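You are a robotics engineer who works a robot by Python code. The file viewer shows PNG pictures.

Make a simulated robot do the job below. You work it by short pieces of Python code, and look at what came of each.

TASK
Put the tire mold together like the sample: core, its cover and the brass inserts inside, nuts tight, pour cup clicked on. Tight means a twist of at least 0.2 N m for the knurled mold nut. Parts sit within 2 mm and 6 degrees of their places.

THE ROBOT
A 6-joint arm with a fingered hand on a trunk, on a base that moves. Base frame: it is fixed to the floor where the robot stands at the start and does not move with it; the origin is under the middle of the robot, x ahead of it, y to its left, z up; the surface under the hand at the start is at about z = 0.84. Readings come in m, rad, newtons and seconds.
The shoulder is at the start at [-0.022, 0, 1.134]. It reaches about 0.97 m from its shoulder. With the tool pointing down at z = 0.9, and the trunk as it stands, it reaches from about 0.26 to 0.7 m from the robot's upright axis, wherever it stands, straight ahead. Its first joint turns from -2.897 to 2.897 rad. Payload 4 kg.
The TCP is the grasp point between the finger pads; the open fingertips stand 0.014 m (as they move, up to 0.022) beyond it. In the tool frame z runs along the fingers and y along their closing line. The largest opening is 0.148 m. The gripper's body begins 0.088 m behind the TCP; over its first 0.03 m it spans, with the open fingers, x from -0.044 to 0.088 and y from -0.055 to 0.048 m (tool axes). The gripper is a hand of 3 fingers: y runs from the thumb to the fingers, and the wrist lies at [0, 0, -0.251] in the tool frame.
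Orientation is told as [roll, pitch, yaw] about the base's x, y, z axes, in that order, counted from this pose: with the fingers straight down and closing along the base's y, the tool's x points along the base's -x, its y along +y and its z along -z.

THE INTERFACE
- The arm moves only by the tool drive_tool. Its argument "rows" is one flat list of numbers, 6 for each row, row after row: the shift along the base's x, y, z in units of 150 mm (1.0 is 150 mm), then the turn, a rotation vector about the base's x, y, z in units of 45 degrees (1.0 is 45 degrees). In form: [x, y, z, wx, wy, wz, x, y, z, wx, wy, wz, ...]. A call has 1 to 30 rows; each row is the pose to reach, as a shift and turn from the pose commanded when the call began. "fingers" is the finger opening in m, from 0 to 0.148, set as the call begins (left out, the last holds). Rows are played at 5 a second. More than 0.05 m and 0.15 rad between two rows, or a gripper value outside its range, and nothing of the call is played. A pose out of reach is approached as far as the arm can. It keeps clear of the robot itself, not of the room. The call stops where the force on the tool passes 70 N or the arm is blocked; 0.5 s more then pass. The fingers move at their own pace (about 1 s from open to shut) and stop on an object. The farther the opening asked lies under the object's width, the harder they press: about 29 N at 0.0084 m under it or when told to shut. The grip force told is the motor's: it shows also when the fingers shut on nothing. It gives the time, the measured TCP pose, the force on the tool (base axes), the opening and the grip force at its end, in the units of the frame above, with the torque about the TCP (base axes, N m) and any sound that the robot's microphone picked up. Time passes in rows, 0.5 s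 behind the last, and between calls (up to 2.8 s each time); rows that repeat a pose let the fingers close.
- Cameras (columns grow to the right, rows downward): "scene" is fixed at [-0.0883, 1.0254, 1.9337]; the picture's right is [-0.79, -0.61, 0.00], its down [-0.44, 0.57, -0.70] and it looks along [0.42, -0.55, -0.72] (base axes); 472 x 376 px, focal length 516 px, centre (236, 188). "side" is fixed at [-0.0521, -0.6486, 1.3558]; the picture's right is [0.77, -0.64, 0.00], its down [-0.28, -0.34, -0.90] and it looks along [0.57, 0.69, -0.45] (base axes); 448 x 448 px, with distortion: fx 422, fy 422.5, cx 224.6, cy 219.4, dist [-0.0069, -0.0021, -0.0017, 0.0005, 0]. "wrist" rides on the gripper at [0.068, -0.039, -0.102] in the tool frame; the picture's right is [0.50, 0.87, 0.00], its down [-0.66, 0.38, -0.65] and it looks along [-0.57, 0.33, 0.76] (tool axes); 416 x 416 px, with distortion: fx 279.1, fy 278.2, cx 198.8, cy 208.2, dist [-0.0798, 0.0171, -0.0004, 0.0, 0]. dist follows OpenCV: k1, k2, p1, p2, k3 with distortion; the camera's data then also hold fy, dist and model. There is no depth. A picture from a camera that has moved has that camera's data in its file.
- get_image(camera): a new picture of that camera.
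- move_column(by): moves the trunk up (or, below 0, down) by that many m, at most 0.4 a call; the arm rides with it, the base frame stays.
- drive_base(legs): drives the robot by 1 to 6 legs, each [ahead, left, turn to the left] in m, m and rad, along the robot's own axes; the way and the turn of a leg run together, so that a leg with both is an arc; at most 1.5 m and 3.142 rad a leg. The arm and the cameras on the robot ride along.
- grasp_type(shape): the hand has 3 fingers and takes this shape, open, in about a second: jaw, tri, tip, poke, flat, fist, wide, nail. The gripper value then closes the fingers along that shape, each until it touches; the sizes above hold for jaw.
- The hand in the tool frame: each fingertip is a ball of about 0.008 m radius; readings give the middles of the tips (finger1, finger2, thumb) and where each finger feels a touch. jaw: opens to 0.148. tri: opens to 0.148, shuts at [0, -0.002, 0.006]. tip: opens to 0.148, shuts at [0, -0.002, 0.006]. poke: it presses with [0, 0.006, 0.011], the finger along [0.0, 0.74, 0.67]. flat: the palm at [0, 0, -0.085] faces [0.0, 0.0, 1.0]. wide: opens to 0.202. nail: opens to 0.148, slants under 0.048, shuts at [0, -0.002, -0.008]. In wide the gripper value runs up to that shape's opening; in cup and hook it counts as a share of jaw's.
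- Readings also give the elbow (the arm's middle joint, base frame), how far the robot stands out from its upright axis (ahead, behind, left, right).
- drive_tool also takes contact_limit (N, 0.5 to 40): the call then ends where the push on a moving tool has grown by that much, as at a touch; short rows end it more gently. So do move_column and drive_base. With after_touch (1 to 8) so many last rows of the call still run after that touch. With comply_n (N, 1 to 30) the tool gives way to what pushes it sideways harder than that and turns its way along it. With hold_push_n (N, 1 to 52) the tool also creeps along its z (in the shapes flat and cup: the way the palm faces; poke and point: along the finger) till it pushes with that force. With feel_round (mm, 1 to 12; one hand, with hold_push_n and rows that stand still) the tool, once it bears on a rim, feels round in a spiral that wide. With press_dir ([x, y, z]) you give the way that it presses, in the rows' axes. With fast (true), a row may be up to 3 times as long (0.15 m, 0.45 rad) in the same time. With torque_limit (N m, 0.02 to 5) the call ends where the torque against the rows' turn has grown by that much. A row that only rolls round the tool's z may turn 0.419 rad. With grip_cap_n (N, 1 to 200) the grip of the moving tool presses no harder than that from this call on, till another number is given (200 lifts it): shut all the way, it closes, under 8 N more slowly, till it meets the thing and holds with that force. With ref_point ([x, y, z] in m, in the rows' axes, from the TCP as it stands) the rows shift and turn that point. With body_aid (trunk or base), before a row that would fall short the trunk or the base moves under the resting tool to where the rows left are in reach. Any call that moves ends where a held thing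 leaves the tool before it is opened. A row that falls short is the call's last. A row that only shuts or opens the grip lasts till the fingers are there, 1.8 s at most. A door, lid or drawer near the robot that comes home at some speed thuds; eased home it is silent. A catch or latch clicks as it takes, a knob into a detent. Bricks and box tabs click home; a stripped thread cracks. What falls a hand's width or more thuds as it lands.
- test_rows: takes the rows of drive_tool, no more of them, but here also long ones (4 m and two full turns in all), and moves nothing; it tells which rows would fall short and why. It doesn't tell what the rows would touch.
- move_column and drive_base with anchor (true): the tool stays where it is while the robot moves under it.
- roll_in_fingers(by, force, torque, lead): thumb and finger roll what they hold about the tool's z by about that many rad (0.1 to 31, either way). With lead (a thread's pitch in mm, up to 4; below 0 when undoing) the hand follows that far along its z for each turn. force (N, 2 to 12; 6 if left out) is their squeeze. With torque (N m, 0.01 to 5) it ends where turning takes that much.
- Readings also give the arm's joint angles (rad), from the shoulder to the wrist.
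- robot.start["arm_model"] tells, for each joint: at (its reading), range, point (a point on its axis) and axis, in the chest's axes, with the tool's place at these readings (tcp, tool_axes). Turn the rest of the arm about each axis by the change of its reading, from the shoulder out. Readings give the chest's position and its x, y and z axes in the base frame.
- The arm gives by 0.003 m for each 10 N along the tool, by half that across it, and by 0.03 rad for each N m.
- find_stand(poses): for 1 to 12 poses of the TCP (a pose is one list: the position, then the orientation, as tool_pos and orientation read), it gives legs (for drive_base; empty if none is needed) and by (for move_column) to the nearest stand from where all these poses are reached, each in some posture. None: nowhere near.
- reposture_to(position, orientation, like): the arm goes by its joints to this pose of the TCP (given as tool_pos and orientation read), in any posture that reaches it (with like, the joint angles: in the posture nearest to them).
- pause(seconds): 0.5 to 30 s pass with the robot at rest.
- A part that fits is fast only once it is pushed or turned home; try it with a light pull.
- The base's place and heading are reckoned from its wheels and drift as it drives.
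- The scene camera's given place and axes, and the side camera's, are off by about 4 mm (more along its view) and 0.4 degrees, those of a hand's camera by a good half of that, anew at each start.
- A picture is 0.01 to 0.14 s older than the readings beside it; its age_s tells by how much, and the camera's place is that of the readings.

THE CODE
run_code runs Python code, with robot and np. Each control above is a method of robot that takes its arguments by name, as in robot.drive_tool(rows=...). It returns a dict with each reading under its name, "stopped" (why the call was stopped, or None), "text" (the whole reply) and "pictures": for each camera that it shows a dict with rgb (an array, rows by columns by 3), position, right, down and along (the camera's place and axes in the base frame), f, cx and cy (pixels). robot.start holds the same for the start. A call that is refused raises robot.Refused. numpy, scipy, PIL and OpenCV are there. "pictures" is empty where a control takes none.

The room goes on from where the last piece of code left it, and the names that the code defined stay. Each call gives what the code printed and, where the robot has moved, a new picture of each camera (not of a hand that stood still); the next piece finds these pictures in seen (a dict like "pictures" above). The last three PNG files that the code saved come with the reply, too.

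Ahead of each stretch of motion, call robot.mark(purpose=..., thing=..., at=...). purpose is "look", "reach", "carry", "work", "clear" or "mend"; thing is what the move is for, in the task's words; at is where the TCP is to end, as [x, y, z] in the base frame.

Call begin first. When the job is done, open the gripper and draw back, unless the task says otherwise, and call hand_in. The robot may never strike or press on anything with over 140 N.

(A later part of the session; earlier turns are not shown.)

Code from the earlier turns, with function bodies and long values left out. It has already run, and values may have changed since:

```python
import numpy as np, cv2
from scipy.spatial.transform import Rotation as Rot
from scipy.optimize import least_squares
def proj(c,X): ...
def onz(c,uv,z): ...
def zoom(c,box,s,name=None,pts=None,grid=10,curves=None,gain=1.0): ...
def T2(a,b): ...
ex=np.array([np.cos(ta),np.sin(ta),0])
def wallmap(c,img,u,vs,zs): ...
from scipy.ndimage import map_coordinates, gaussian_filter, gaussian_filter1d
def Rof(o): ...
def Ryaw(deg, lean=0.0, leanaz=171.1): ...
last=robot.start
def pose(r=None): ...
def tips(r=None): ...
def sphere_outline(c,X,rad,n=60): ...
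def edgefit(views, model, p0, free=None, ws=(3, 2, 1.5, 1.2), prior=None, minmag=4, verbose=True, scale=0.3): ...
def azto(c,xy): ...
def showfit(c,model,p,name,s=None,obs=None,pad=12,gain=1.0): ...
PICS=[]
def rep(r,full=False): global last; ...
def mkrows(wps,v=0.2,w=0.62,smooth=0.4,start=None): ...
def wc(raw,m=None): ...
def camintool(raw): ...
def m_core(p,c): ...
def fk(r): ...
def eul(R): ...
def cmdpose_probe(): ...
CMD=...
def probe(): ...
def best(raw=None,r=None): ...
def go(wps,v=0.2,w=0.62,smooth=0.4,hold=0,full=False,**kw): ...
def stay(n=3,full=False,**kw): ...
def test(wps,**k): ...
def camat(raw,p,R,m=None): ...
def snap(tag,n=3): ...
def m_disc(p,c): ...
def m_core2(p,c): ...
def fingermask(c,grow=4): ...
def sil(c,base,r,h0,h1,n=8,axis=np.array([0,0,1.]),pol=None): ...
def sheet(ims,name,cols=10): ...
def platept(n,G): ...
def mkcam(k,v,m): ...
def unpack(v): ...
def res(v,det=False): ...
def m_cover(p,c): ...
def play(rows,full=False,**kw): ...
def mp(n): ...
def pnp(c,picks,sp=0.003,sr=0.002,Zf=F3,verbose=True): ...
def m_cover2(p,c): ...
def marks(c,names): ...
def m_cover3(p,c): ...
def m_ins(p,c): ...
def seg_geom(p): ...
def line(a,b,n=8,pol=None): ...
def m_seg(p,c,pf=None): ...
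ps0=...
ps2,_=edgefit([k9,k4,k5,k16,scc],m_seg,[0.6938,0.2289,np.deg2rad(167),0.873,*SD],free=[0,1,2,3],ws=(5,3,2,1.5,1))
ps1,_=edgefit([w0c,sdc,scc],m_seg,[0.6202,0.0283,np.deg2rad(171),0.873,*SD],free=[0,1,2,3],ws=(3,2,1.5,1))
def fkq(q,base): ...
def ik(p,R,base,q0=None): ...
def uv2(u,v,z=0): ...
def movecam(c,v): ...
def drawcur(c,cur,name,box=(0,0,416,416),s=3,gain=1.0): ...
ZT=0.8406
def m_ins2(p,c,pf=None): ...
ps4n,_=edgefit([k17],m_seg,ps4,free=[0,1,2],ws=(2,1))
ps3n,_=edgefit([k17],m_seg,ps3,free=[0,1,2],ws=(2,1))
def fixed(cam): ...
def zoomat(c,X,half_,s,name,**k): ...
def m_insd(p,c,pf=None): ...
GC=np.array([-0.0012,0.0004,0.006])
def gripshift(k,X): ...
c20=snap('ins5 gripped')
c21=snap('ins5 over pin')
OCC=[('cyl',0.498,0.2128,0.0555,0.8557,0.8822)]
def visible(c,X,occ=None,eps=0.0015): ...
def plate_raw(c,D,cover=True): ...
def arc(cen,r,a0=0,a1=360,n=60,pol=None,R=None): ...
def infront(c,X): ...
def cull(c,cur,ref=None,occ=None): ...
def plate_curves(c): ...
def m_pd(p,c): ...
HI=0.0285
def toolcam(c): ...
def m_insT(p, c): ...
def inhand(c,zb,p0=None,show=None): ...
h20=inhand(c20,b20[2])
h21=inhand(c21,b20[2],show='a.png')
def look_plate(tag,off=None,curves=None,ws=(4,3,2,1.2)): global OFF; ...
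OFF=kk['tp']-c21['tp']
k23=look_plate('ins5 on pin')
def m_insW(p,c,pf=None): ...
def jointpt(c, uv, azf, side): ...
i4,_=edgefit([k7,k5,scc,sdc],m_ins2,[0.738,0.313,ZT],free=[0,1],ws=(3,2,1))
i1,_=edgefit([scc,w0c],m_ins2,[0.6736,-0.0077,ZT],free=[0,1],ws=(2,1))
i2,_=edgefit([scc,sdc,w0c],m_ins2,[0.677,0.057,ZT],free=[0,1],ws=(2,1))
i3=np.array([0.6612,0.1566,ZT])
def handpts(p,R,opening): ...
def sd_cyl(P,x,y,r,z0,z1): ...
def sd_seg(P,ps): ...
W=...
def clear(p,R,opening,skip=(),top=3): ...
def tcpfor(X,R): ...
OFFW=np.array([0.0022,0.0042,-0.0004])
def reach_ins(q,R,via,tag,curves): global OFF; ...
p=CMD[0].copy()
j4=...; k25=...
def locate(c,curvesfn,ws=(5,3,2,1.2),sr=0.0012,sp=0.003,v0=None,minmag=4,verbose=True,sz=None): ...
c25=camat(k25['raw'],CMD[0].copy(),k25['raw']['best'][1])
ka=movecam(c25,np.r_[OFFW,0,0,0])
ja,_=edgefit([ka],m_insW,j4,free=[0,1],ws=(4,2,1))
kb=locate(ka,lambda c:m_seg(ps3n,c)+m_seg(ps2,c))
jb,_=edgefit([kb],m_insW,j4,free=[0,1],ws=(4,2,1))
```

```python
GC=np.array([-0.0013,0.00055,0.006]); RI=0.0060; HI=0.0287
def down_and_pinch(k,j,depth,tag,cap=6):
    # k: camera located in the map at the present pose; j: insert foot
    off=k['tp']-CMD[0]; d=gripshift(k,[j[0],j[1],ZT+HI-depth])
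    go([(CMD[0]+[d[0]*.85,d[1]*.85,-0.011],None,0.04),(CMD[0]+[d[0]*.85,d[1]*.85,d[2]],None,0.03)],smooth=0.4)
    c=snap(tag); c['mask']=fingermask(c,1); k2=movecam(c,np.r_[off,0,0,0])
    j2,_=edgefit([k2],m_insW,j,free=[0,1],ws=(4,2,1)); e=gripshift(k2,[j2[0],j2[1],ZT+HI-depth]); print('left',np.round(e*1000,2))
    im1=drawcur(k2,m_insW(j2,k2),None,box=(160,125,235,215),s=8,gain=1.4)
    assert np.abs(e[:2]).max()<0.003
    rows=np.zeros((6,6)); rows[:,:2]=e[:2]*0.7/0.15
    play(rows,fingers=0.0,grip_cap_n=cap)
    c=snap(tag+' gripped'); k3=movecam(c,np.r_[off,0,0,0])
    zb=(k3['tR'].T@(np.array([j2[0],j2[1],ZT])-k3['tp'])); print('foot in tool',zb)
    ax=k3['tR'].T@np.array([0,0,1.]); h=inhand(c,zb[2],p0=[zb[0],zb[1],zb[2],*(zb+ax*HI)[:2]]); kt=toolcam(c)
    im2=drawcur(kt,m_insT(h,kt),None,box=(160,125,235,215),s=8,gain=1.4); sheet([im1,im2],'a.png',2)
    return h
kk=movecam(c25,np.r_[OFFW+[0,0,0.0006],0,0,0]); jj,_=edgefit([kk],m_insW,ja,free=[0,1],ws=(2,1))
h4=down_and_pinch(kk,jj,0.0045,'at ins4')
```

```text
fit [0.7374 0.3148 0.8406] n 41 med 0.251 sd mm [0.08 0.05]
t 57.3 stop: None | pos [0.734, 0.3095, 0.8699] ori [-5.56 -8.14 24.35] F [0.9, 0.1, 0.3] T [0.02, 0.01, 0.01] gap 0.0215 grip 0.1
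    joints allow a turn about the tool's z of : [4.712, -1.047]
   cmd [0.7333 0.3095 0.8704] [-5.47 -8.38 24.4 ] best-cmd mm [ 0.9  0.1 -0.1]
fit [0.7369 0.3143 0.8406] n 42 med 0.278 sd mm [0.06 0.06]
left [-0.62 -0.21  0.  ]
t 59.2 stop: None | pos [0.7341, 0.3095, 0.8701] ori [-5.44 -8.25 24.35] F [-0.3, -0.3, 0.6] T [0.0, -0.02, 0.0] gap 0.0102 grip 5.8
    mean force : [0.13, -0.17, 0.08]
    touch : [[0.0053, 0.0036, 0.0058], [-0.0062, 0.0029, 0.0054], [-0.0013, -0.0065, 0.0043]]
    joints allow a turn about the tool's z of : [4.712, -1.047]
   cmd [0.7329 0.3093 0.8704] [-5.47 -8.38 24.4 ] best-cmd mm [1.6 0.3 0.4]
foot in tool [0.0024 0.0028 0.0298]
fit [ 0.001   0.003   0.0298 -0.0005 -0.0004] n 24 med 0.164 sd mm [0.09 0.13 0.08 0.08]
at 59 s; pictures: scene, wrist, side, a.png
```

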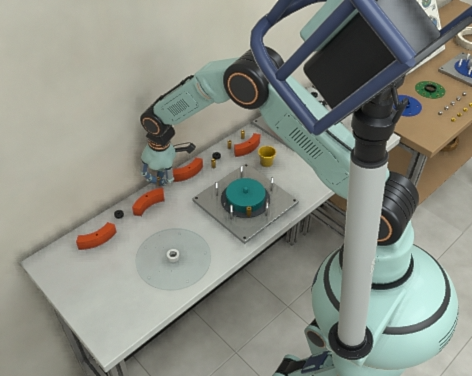

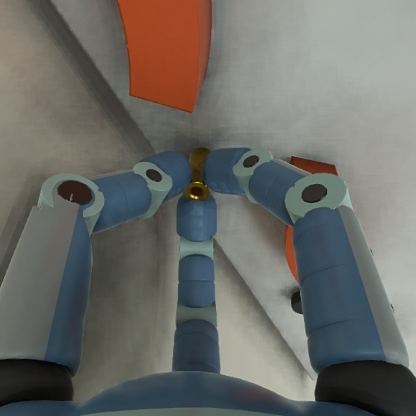

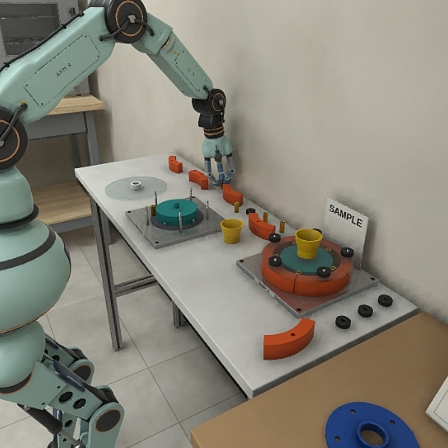

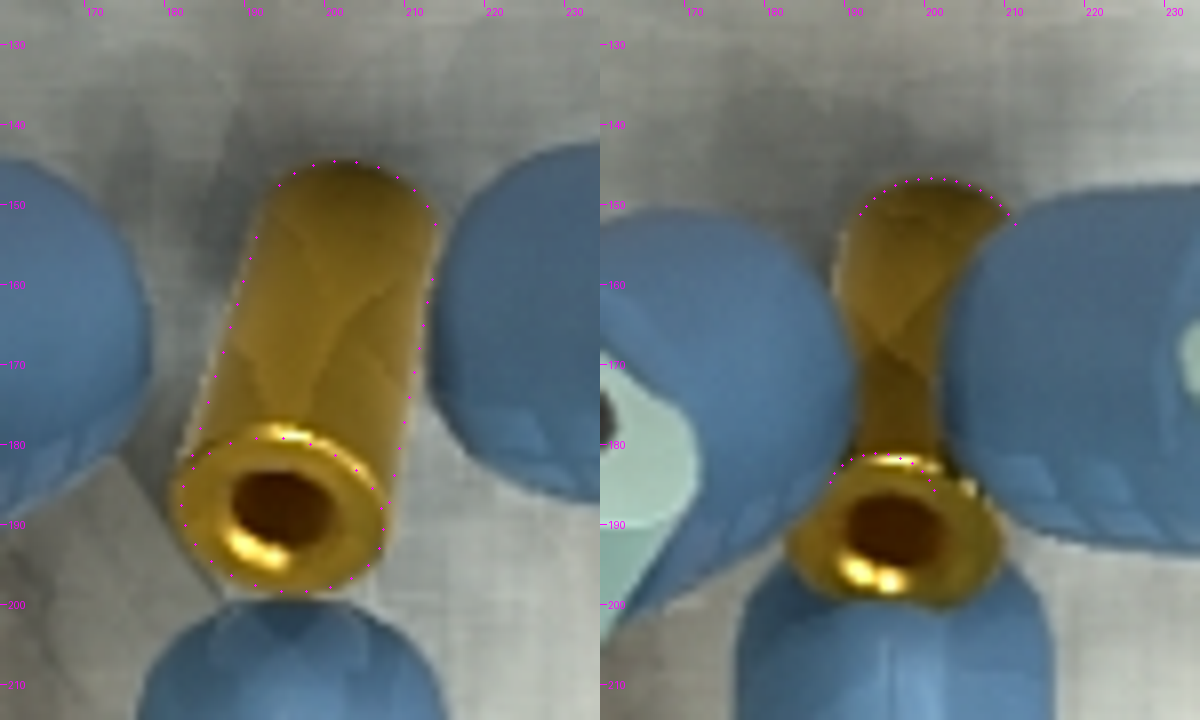

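```python
def bore_center(c,guess=(195.5,188.5)):
    g=c['rgb'].astype(float).sum(2); u0,v0=guess
    for it in range(3):
        U,V=np.meshgrid(np.arange(u0-9,u0+9.01,0.25),np.arange(v0-7.5,v0+7.51,0.25)); I=map_coordinates(g,[V,U],order=3)
        inn=((U-u0)/8.5)**2+((V-v0)/7)**2<1; core=((U-u0)/4)**2+((V-v0)/3)**2<1
        lo=np.percentile(I[core],40); hi=np.percentile(I[inn],72); m=(I<lo+0.45*(hi-lo))&inn
        n,lab=cv2.connectedComponents(m.astype(np.uint8)); l=np.bincount(lab[core&m]).argmax(); m=lab==l
        u0,v0=U[m].mean(),V[m].mean()
    return np.array([u0,v0])
def inhand2(c,p0,zprior=None,zs=0.0008,verbose=True):
    k=toolcam(c); uvb=bore_center(c)
    mb=lambda p,cc:[m_insT([*p[:3],*p0[3:5]],cc)[0]]
    pb,_=edgefit([k],mb,np.array(p0[:3]),free=[0,1],ws=(3,2,1),verbose=False); uvf=proj(k,pb)[0]
    def geo(p):
        b=np.array(p[:3]); t=np.array([p[3],p[4],0.]); t[2]=b[2]-np.sqrt(HI**2-np.sum((t[:2]-b[:2])**2)); return b,t
    def f(p):
        b,t=geo(p); g=t+(b-t)*(0.006-t[2])/(b[2]-t[2])
        r=np.r_[(proj(k,b)[0]-uvf)/0.3,(proj(k,t+(b-t)/HI*0.0009)[0]-uvb)/0.3,(g[:2]-GC[:2])/0.0004]
        return r if zprior is None else np.r_[r,(b[2]-zprior)/zs]
    s=least_squares(f,np.array(p0,float),x_scale=0.001); b,t=geo(s.x)
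    if verbose: print('   foot',np.round(b*1000,2),'top',np.round(t*1000,2),'res',np.round(s.fun,1),'bore px',np.round(uvb,1))
    return s.x,b,t
print('ins5:'); inhand2(c20,h20); inhand2(c21,h21); inhand2(k23,h21)
cg=PICS[-1]; cb=PICS[-2]
def recam(raw):
    c=camat(raw,raw['cmd'][0].copy(),raw['best'][1]); c['mask']=fingermask(c,2); return c
for r_ in (cb,cg): locate(movecam(recam(r_),np.r_[OFFW,0,0,0]),lambda c:m_seg(ps3n,c)+m_seg(ps2,c))
hh,b,t=inhand2(recam(cg),[0.001,0.003,0.0298,-0.0015,0.0005]); ax=CMD[1]@(t-b)/HI; print('axis in world',ax,np.rad2deg(np.arccos(ax[2])))
```

```text
ins5:
   foot [-0.51  0.58 30.41] top [-1.3   0.8   1.73] res [-0.  -0.  -0.2 -0.   0.3  0.5] bore px [196.  188.2]
   foot [-0.72  0.3  30.98] top [-1.41  0.54  2.29] res [ 0.   0.   0.   0.  -0.1 -0.1] bore px [195.3 187.4]
   foot [-0.73  0.26 30.95] top [-1.3   0.74  2.26] res [-0.   0.  -0.1  0.   0.2  0.3] bore px [195.8 187.4]
locate [ 1.42  1.19 -1.76 -0.1  -0.    0.77] n 35
locate [ 0.96 -1.6   0.91 -0.12 -0.    3.53] n 52
   foot [ 1.74  2.5  28.61] top [-1.67  1.06  0.15] res [-0.2 -0.  -0.6 -0.1  0.8  2. ] bore px [196.4 190.9]
axis in world [-0.0431  0.0292  0.9986] 2.984026438483228
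at 59 s; pictures: none, as the robot has not moved
```

```python
def Rz(d): return Rot.from_euler('z',d,degrees=True).as_matrix()
def upright(R,b,t):
    ax=R@(t-b)/np.linalg.norm(t-b); return Rot.align_vectors([[0,0,1]],[ax])[0].as_matrix()@R
OFFP=np.array([0.0012,0.0036,-0.0005])
def carry_ins(pn,R1,b,via,tag,w=0.72):
    global OFF
    pin=mp(pn); tg=np.array([pin[0],pin[1],0.8895])-R1@b-OFFP
    robot.mark(purpose='carry',thing='brass insert',at=list(tg+[0,0,-0.024]))
    go(via+[(tg+[0,0,0.028],R1),(tg+[0,0,0.010],None,0.08),(tg,None,0.03)],smooth=0.6,w=w)
    OFF=OFFP.copy(); return look_plate(tag,ws=(6,4,2,1.2))
R1=upright(Rz(-108)@CMD[1],b,t); p=CMD[0].copy(); Rp=CMD[1].copy()
print(clear(mp('pin63')-R1@b,R1,0.0145,skip=('table',)))
k26=carry_ins('pin63',R1,b,[(p+[0,0,0.012],None,0.05),(p+[-0.015,0,0.06],None,0.15),([0.62,0.285,0.955],Rz(-50)@Rp)],'ins4 over pin')
hh,b,t=inhand2(k26,hh); foot=k26['tp']+k26['tR']@b; ax=k26['tR']@(t-b)/HI
print('need',np.round((mp('pin63')-foot)*1000,2),'axis',ax)
drawcur(k26,plate_curves(k26),'a.png')
```

```text
[(-0.3, 'core', 'th'), (14.0, 'st99', 'th'), (14.2, 'st27', 'f2')]
t 63.8 stop: None | pos [0.5225, 0.2651, 0.9201] ori [ -3.09  -6.99 -83.94] F [0.6, -0.6, 0.0] T [-0.02, -0.01, 0.0] gap 0.0105 grip 5.8
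    touch : [[0.0052, 0.0044, 0.0059], [-0.0058, 0.0029, 0.0056], [-0.0007, -0.0053, 0.0052]]
    joints allow a turn about the tool's z of : [2.793, -3.142]
   cmd [0.5232 0.2673 0.9187] [ -2.91  -6.82 -83.94] best-cmd mm [ 0.4 -1.5  1.3]
locate [ 0.95  0.55 -0.01  0.01  0.41  2.48] n 197
   tool in map [0.5253 0.2714 0.9182] [ -3.01  -7.03 -83.74] OFF [ 2.2  4.2 -0.5]
   foot [ 0.69  2.53 28.17] top [-1.47  0.91 -0.41] res [-0.2 -0.  -0.5 -0.1  0.8  1.8] bore px [196.3 191.3]
need [ -1.07   0.53 -23.24] axis [-0.0091  0.0464  0.9989]
at 64 s; pictures: scene, wrist, side, a.png
```

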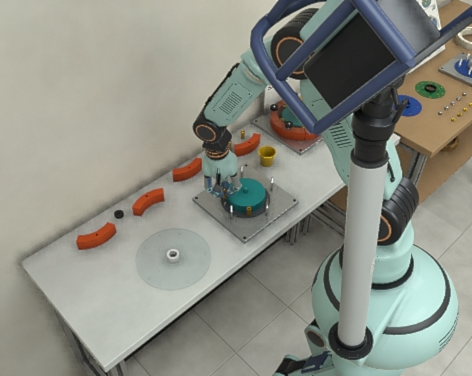

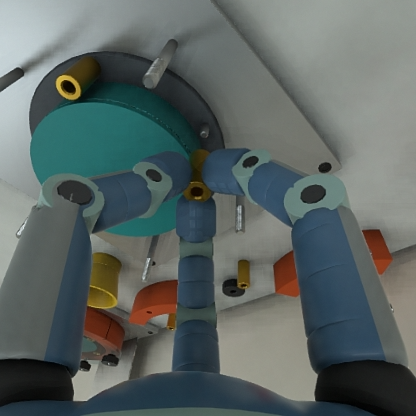

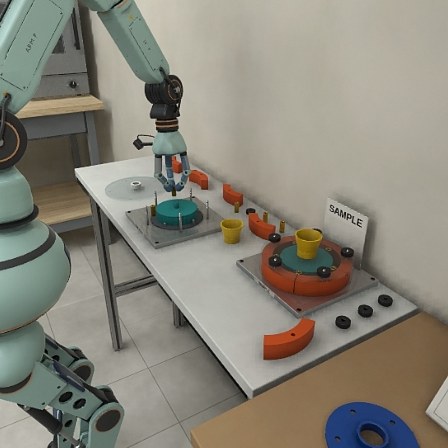

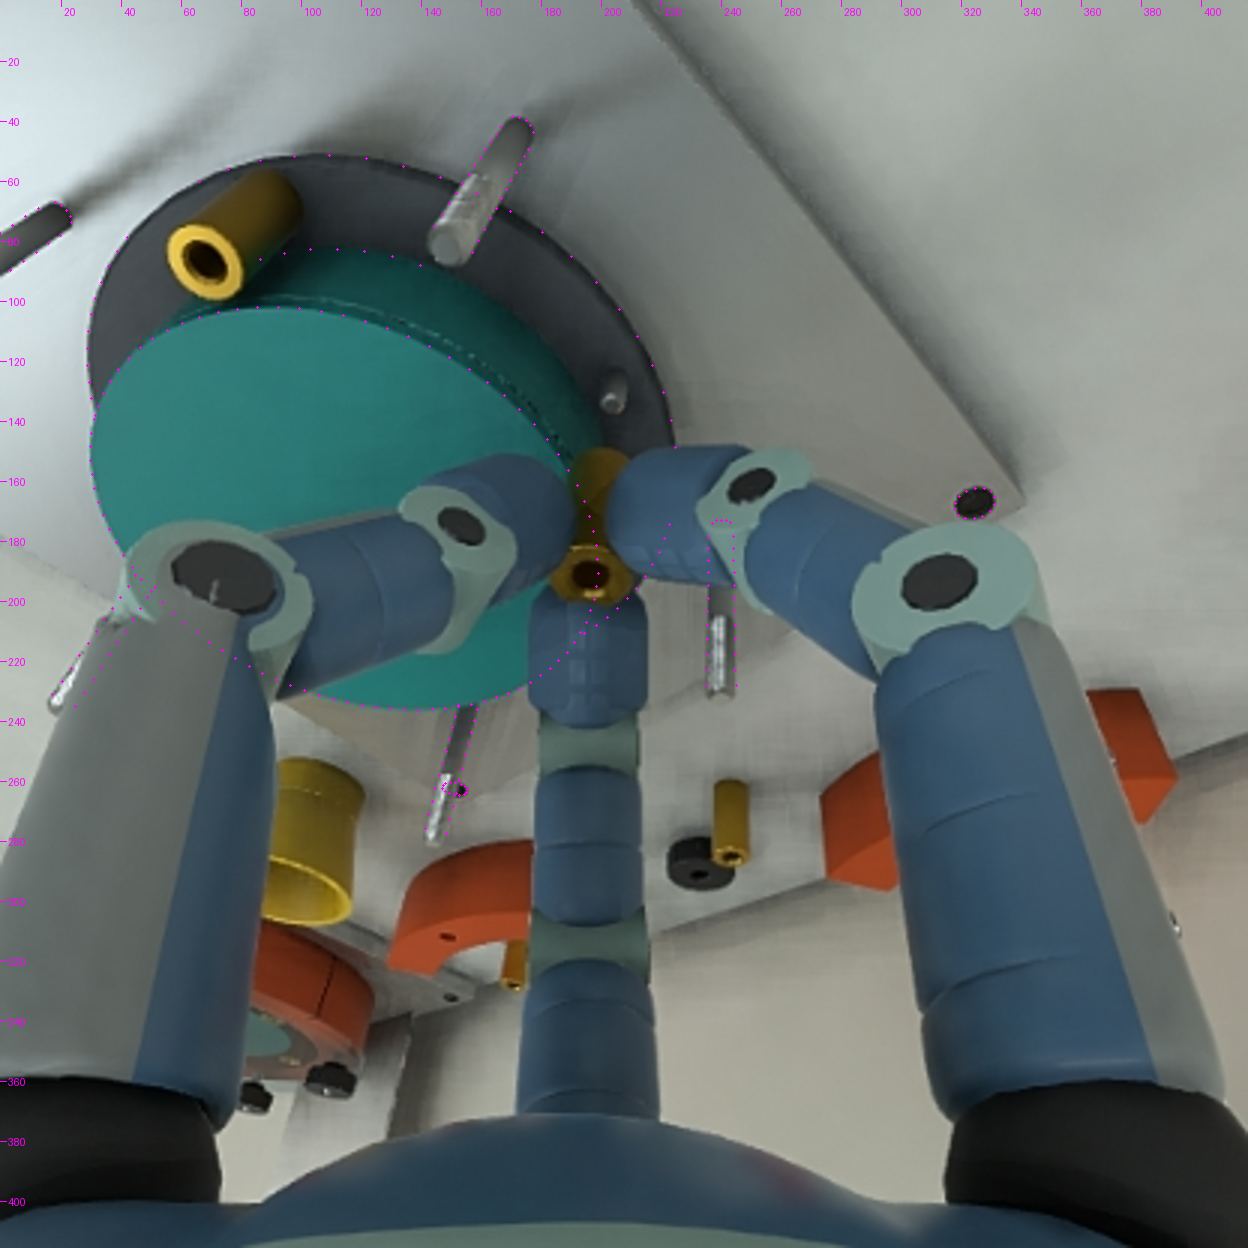

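```python
print('ref at first touch',clear(k23['tp'],k23['tR'],0.009,skip=('table','in135')))
def aim(k,b,t,pn,zfoot,fix_tilt=True,gain=0.8):
    R2=upright(k['tR'],b,t) if fix_tilt else k['tR']; dR=R2@k['tR'].T
    tp2=np.array([*mp(pn)[:2],zfoot])-R2@b
    err=(np.array(mp(pn))-(k['tp']+k['tR']@b)); d=tp2-k['tp']; d[:2]-=(1-gain)*err[:2]
    return CMD[0]+d,dR@CMD[1],tp2,R2
pt,Rt,tp2,R2=aim(k26,b,t,'pin63',0.8715)
print(clear(tp2,R2,0.009,skip=('table',)))
go([(np.r_[pt[:2],CMD[0][2]-0.005],Rt,0.02),(pt,None,0.025)],smooth=0.4)
k27=look_plate('ins4 low'); hh,b,t=inhand2(k27,hh); foot=k27['tp']+k27['tR']@b
print('need',np.round((mp('pin63')-foot)*1000,2),'axis',k27['tR']@(t-b)/HI,clear(k27['tp'],k27['tR'],0.009,skip=('table',)))
kt=toolcam(k27); drawcur(kt,m_insT(hh,kt),'a.png',box=(165,120,235,210),s=11,gain=1.6)
```

```text
ref at first touch [(0.7, 'core', 'f2'), (15.4, 'st99', 'f2'), (16.4, 'st171', 'th')]
[(3.8, 'core', 'f2'), (15.9, 'st27', 'f2'), (16.4, 'st99', 'th')]
t 65.3 stop: None | pos [0.5209, 0.2663, 0.8995] ori [ -3.04  -4.35 -83.77] F [0.6, 0.6, 0.7] T [-0.01, -0.05, -0.01] gap 0.011 grip 6.3
    touch : [[0.0054, 0.0043, 0.0046], [-0.0055, 0.0029, 0.0044], [-0.0012, -0.0057, 0.0051]]
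    joints allow a turn about the tool's z of : [2.967, -2.967]
   cmd [0.5226 0.2664 0.9002] [ -3.15  -4.12 -83.92] best-cmd mm [-0.6  0.1 -0.2]
locate [-0.49  1.09 -0.77  0.19  0.61  2.7 ] n 188
   tool in map [0.5242 0.2716 0.899 ] [ -3.11  -4.27 -83.67] OFF [ 1.7  5.2 -1.3]
   foot [ 1.    2.46 27.98] top [-1.68  0.71 -0.54] res [-0.1 -0.  -0.4 -0.1  0.6  1.4] bore px [195.7 191.6]
need [ 0.31 -1.34 -4.07] axis [-0.0046 -0.0199  0.9998] [(3.3, 'core', 'f2'), (15.3, 'st99', 'th'), (15.7, 'st27', 'f2')]
at 65 s; pictures: scene, wrist, side, a.png
```

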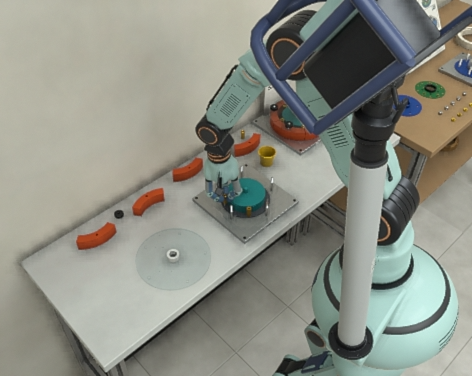

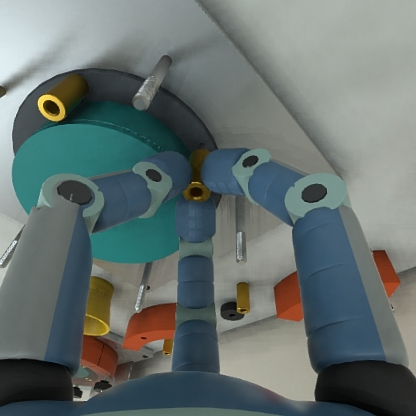

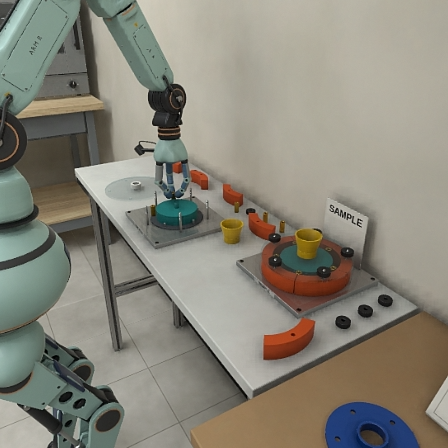

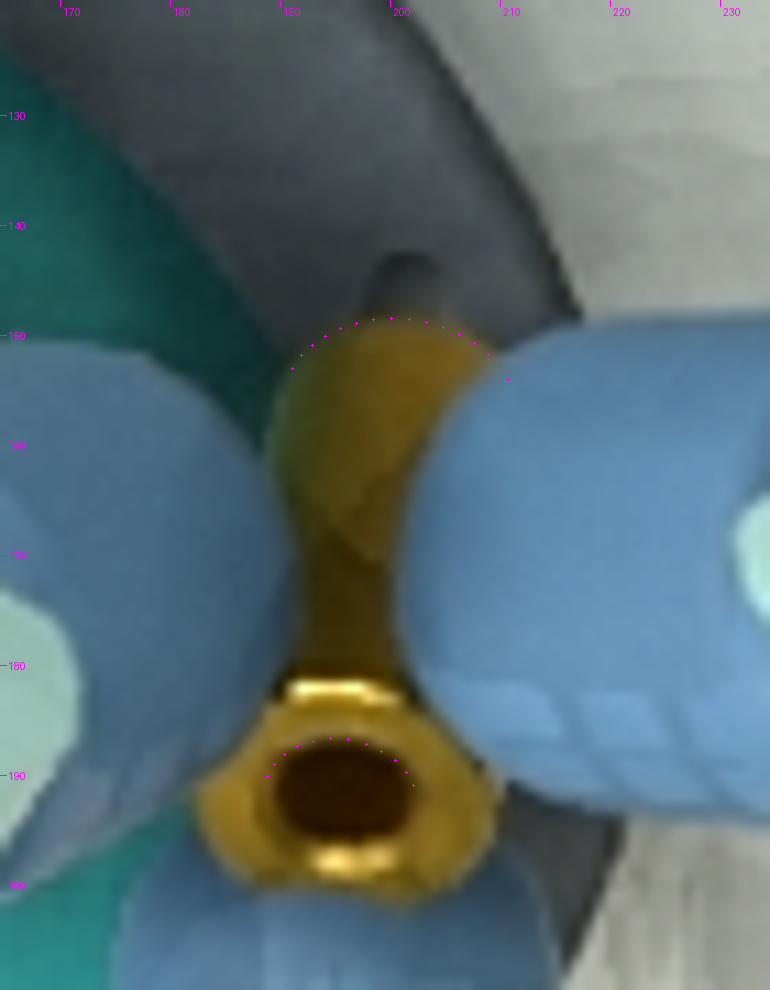

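```python
def tiltout(pn,deg):
    a=np.deg2rad(int(pn[3:])); return Rot.from_rotvec(np.array([-np.sin(a),np.cos(a),0])*np.deg2rad(deg)).as_matrix()
dR=tiltout('pin63',3.5); R2=dR@k27['tR']
tp2=np.array([*mp('pin63')[:2],0.8700])-R2@b; d=tp2-k27['tp']; err=mp('pin63')-foot; d[:2]-=0.3*err[:2]
print(clear(tp2,R2,0.009,skip=('table',)))
go([(CMD[0]+d,dR@CMD[1]),(CMD[0]+d+[0,0,-0.006],None)],v=0.008,w=0.12,smooth=0.2,contact_limit=2.0)
k28=look_plate('ins4 on pin'); hh,b,t=inhand2(k28,hh); foot=k28['tp']+k28['tR']@b
print('need',np.round((mp('pin63')-foot)*1000,2),'axis',k28['tR']@(t-b)/HI,clear(k28['tp'],k28['tR'],0.009,skip=('table',)))
kt=toolcam(k28); drawcur(kt,m_insT(hh,kt),'a.png',box=(165,120,235,210),s=11,gain=1.6)
```

```text
[(2.9, 'core', 'f2'), (14.1, 'st27', 'f2'), (15.1, 'st99', 'th')]
t 67.5 stop: stopped in row 8: the force on the tool changed by as much as was asked; the commanded pose now lies on the row's line, as far along as the tool got | pos [0.5233, 0.2675, 0.8948] ori [ -4.81  -6.99 -83.59] F [-0.3, -0.3, -0.3] T [0.02, 0.02, -0.01] gap 0.0112 grip 6.0
    touch : [[0.0046, 0.0042, 0.0054], [-0.0059, 0.0022, 0.0052], [-0.0021, -0.0059, 0.0058]]
    joints allow a turn about the tool's z of : [2.793, -3.142]
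    stopped in row 8 : the force on the tool changed by as much as was asked; the commanded pose now lies on the row's line, as far along as the tool got
   cmd [0.5236 0.267  0.8947] [ -5.07  -7.05 -83.73] best-cmd mm [0.4 0.5 0.9]
locate [0.1  0.15 1.11 0.13 0.98 2.01] n 189
   tool in map [0.5253 0.2724 0.8945] [ -4.95  -6.92 -83.52] OFF [ 1.8  5.4 -0.2]
   foot [ 1.15  2.59 27.93] top [-1.67  0.82 -0.57] res [-0.2 -0.  -0.5 -0.1  0.7  1.7] bore px [195.9 191.7]
need [-0.16 -0.85  0.3 ] axis [0.0214 0.0248 0.9995] [(0.1, 'core', 'th'), (12.8, 'st27', 'f2'), (13.7, 'st99', 'th')]
at 67 s; pictures: scene, wrist, side, a.png
```

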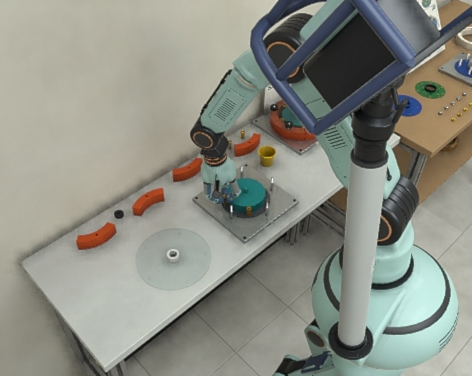

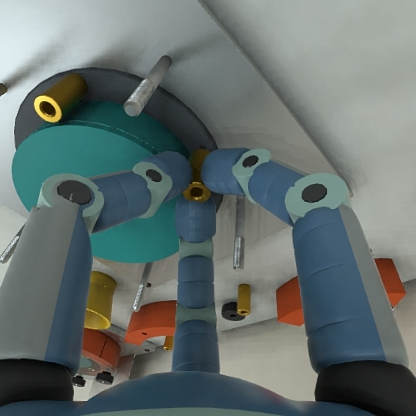

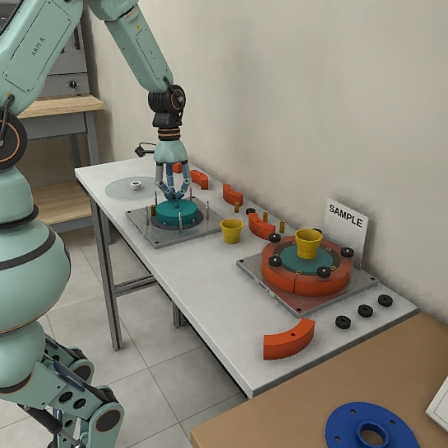

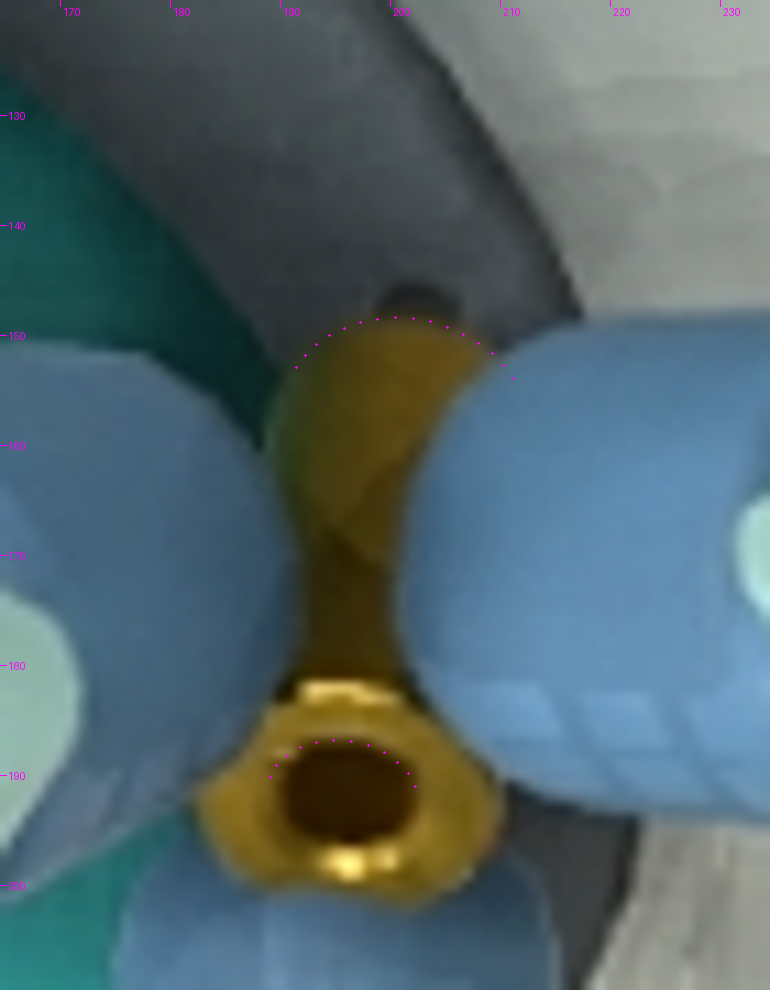

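```python
def release_ins(pn,nudge,tag):
    rows=np.zeros((3,6)); rows[:,:2]=np.array(nudge)/0.15
    play(rows,fingers=0.0145)
    k=look_plate(tag); P=[*mp(pn)[:2],0.8557]
    print('bore seen',np.round(bore_center(k,tuple(proj(k,np.array(P)+[0,0,HI-0.001])[0])),1),'expected',np.round(proj(k,np.array(P)+[0,0,HI-0.001])[0],1))
    drawcur(k,m_insW(P,k),'a.png',box=(160,115,240,210),s=11,gain=1.6); W['in'+pn[3:]]=('cyl',*mp(pn)[:2],0.006,0.85,0.8842); OCC.append(('cyl',*mp(pn)[:2],0.0068,0.8557,0.8845)); return k
OCC.append(('cyl',*mp('pin135')[:2],0.0068,0.8557,0.8845)); W.pop('ins4')
k29=release_ins('pin63',(-0.0001,-0.0005),'ins4 released')
```

```text
t 68.4 stop: None | pos [0.5226, 0.2666, 0.8961] ori [ -4.81  -6.99 -83.59] F [0.3, 1.2, 2.7] T [-0.01, 0.02, 0.0] gap 0.0145 grip 0.1
    mean force : [0.44, 0.96, 1.75]
    touch : [None, [-0.0112, 0.0027, 0.0092], [-0.0029, -0.0122, 0.0114]]
    joints allow a turn about the tool's z of : [2.793, -3.142]
   cmd [0.5235 0.2665 0.8947] [ -5.07  -7.05 -83.73] best-cmd mm [-0.8  0.5  1.2]
locate [-0.49  0.25 -0.49 -0.4   0.07  2.2 ] n 182
   tool in map [0.5247 0.2721 0.894 ] [ -4.96  -6.97 -83.47] OFF [ 1.3  5.6 -0.7]
bore seen [194.4 176. ] expected [196.9 179.1]
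at 69 s; pictures: scene, wrist, side, a.png
```

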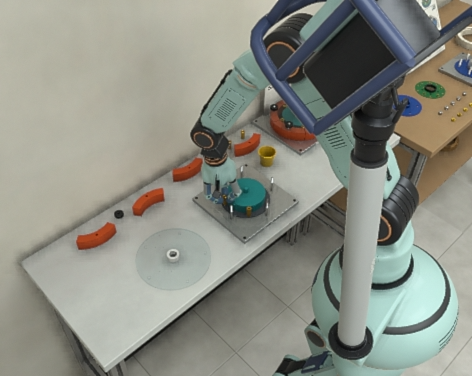

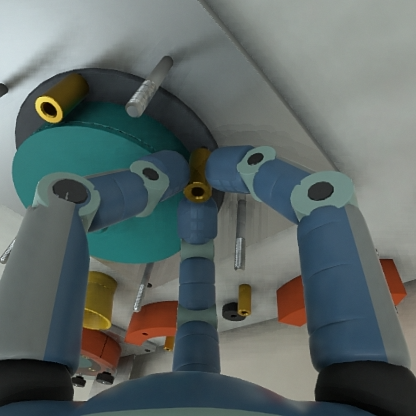

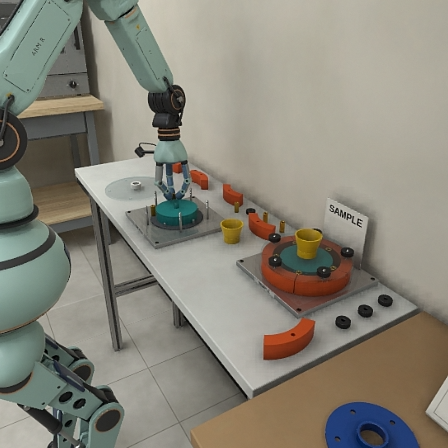

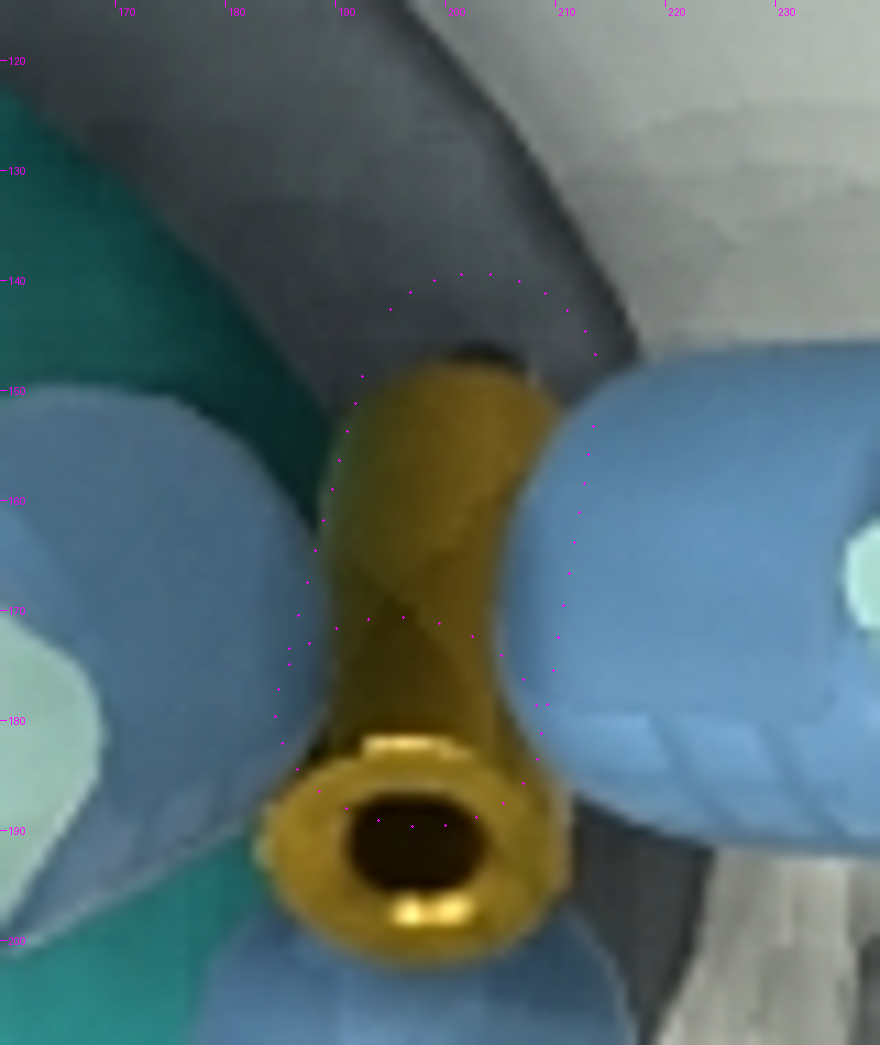

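```python
print(last['fingertips'])
kt=toolcam(k29); uvb=bore_center(k29,(197,191)); 
pb,_=edgefit([kt],lambda p,cc:[m_insT([*p[:3],*hh[3:5]],cc)[0]],np.array(hh[:3]),free=[0,1],ws=(3,2,1)); uvf=proj(kt,pb)[0]
print(uvb,uvf,'before',proj(kt,b)[0])
for zf in (0.868,0.867,0.866,0.865,0.864):
    F=onz(k29,uvf,zf)[0]; Tp=onz(k29,uvb,zf+HI-0.0009)[0]
    print(zf,'foot-pin',np.round((F-mp('pin63'))[:2]*1000,2),'top-pin',np.round((Tp-mp('pin63'))[:2]*1000,2),'top in tool',np.round(k29['tR'].T@(Tp-k29['tp'])*1000,1))
zoom(k29,(185,135,220,165),28,'a.png',grid=5,gain=2,curves=[proj(k29,arc([*mp('pin63')[:2],0.8557],0.0026,n=200)[0]),proj(k29,arc([*mp('pin63')[:2],0.866],0.006,n=300)[0])])
sheet([zoomat(fixed('scene'),mp('pin63'),22,13,None,gain=1.3),zoomat(fixed('side'),mp('pin63'),22,13,None,gain=1.3)],'b.png',2)
```

```text
[[0.0128, 0.0056, 0.0042], [-0.0128, 0.0065, 0.0047], [-0.001, -0.012, 0.0049]]
fit [0.0018 0.0026 0.0279] n 15 med 0.085 sd mm [0.07 0.09]
[197.1797 191.2745] [201.8493 157.1269] before [201.2095 157.9907]
0.868 foot-pin [-1.11  2.49] top-pin [-0.29  3.53] top in tool [ 0.4  0.5 -1.9]
0.867 foot-pin [-0.8   1.86] top-pin [0.13 2.73] top in tool [-0.3  0.9 -0.8]
0.866 foot-pin [-0.49  1.23] top-pin [0.54 1.93] top in tool [-1.   1.3  0.2]
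0.865 foot-pin [-0.18  0.6 ] top-pin [0.95 1.13] top in tool [-1.7  1.7  1.3]
0.864 foot-pin [ 0.14 -0.02] top-pin [1.36 0.33] top in tool [-2.4  2.1  2.4]
at 69 s; pictures: a.png, b.png
```

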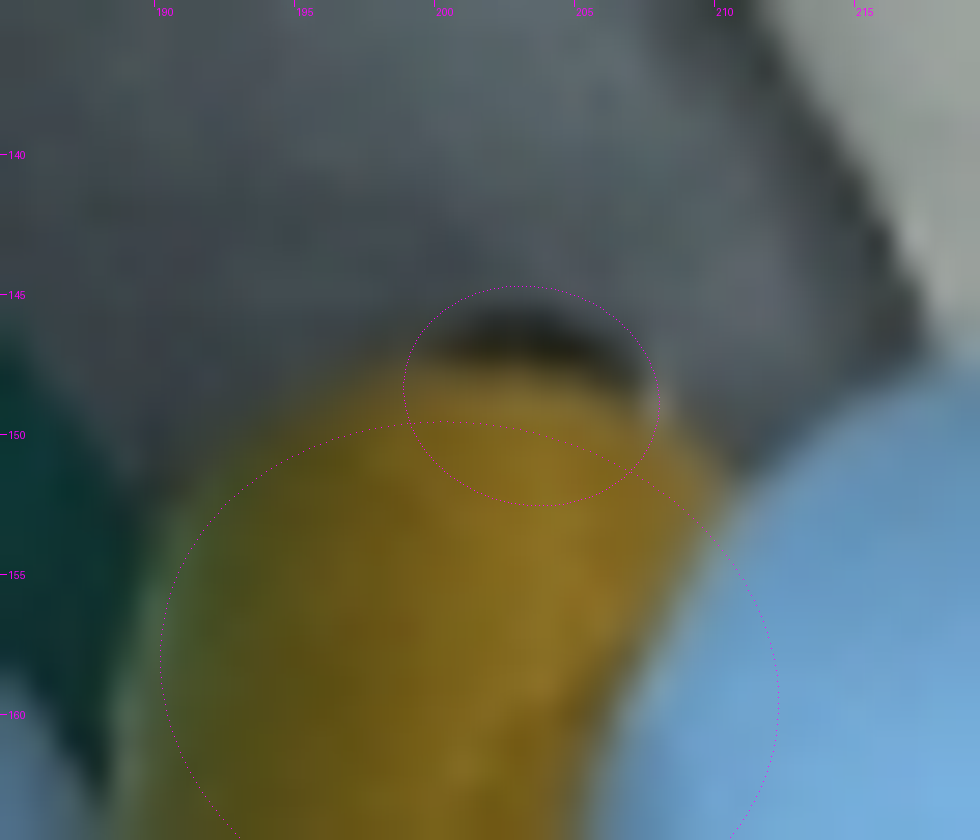

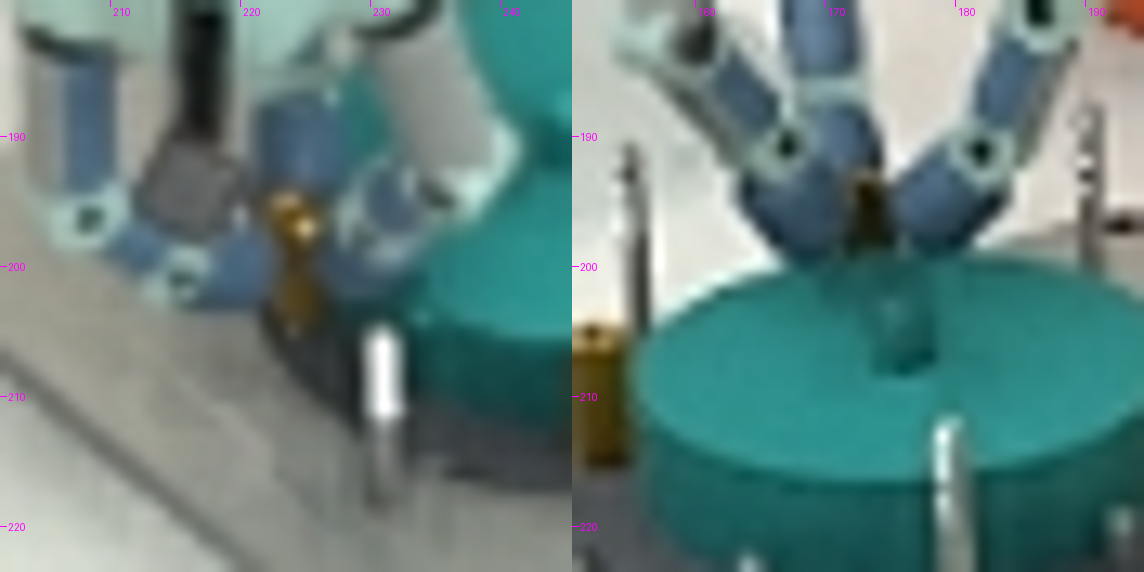

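```python
rows=np.zeros((3,6)); rows[:,2]=0.0012/0.15
play(rows,fingers=0.0178); print(last['fingertips'])
k30=look_plate('ins4 released2'); P=[*mp('pin63')[:2],0.8557]
drawcur(k30,m_insW(P,k30),'a.png',box=(160,115,240,210),s=11,gain=1.6)
```

```text
t 69.5 stop: None | pos [0.5241, 0.2674, 0.8964] ori [ -4.81  -6.99 -83.59] F [0.0, -0.1, 0.8] T [0.0, 0.02, 0.0] gap 0.0167 grip 0.0
    mean force : [-0.17, 0.41, 0.0]
    touch : [None, [-0.0145, 0.0048, 0.0151], None]
    joints allow a turn about the tool's z of : [2.793, -3.142]
   cmd [0.5235 0.2665 0.8959] [ -5.07  -7.05 -83.73] best-cmd mm [0.5 0.9 0.5]
[[0.0137, 0.0084, 0.0059], [-0.0163, 0.0078, 0.0058], [-0.0003, -0.0157, 0.0056]]
locate [ 0.27 -0.37 -0.23 -0.12  0.28  1.61] n 181
   tool in map [0.525  0.2718 0.895 ] [ -4.92  -7.   -83.49] OFF [ 1.5  5.3 -0.9]
at 69 s; pictures: scene, wrist, side, a.png
```

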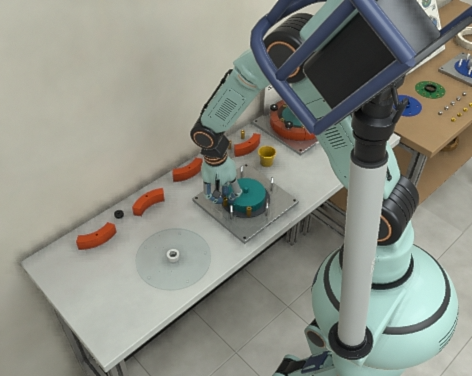

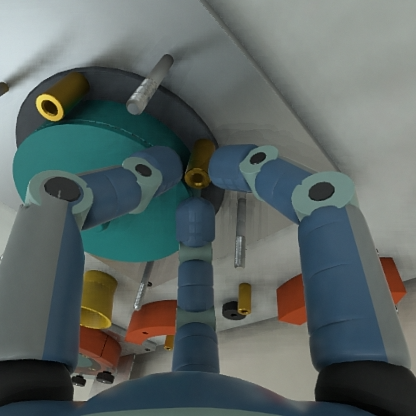

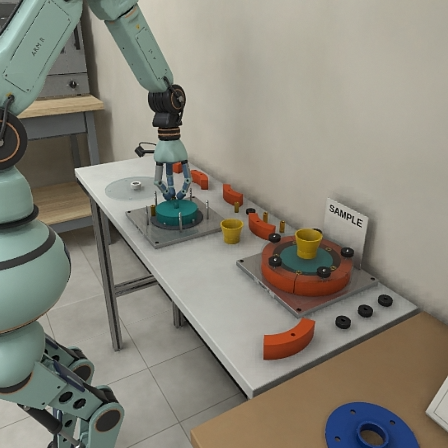

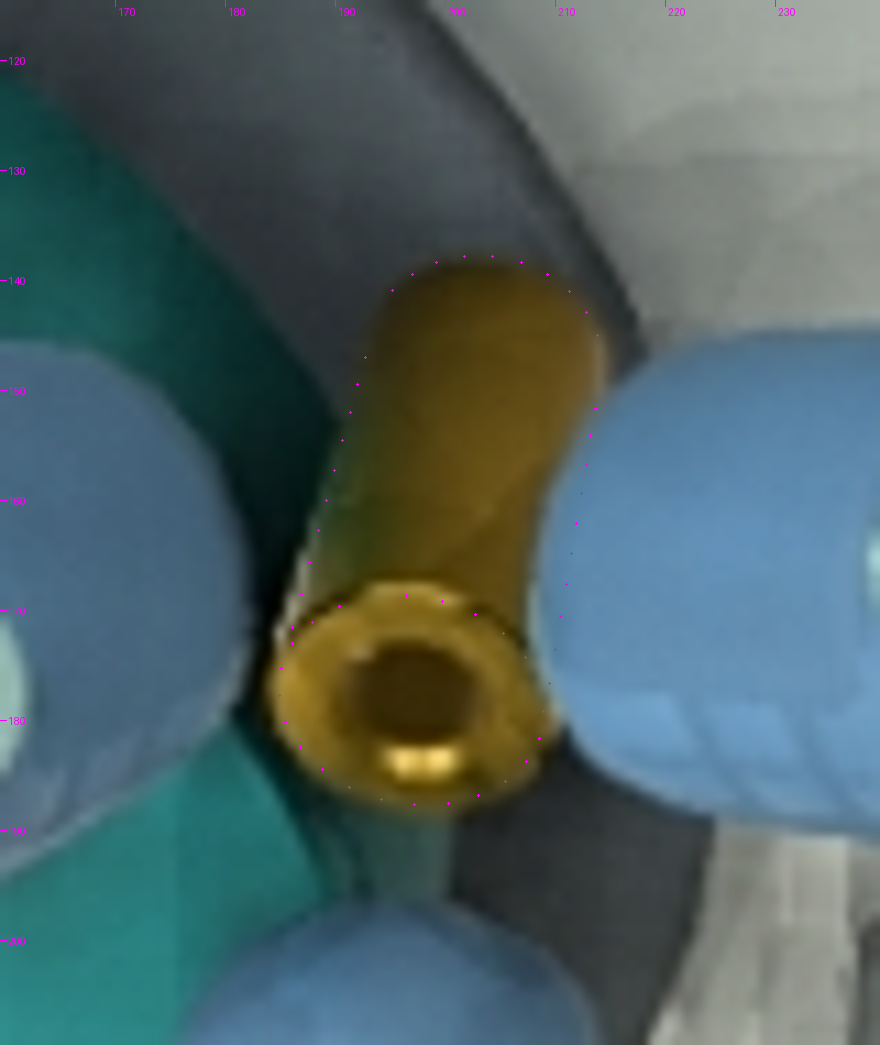

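```python
RI=0.00615
def reach_ins(q,R,via,tag,off):
    X=np.array([q[0],q[1],ZT+0.0252]); g=X-R@GC
    robot.mark(purpose='reach',thing='brass insert',at=list(g-off))
    tg=g+[0,0,0.026]-off
    go(via+[(tg-0.010*ex+[0,0,0.022],R),(tg,None,0.05)],fingers=0.021,smooth=0.6,w=0.7)
    c=snap(tag); c['mask']=fingermask(c,2); k=movecam(c,np.r_[off,0,0,0])
    j,_=edgefit([k],m_insW,[q[0],q[1],ZT],free=[0,1],ws=(6,4,2,1))
    drawcur(k,m_insW(j,k),'a.png'); print('shift',gripshift(k,[j[0],j[1],ZT+0.0252]),'tips',last['fingertips'])
    return k,j
OFFW=np.array([0.002,0.0042,-0.0003])
p=CMD[0].copy()
k31,j3=reach_ins(i3,Ryaw(-52),[(p+[0,0,0.012],None,0.08),(p+[0.003,0.0,0.048],None,0.15),([0.60,0.20,0.945],Ryaw(-62,2))],'above ins3',OFFW)
```

```text
t 72.3 stop: None | pos [0.6585, 0.1534, 0.8974] ori [ -0.06  -0.17 -51.85] F [0.3, -0.4, 0.2] T [0.03, -0.01, 0.01] gap 0.0203 grip 0.0
    joints allow a turn about the tool's z of : [3.84, -2.094]
   cmd [0.658  0.1531 0.8981] [  0.   0. -52.] best-cmd mm [ 0.7  0.  -0.6]
fit [0.6608 0.1559 0.8406] n 51 med 0.286 sd mm [0.06 0.06]
shift [-0.0004 -0.0007 -0.026 ] tips [[0.0159, 0.0086, 0.0054], [-0.016, 0.0094, 0.0063], [0.0001, -0.0171, 0.0067]]
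at 72 s; pictures: scene, wrist, side, a.png
```

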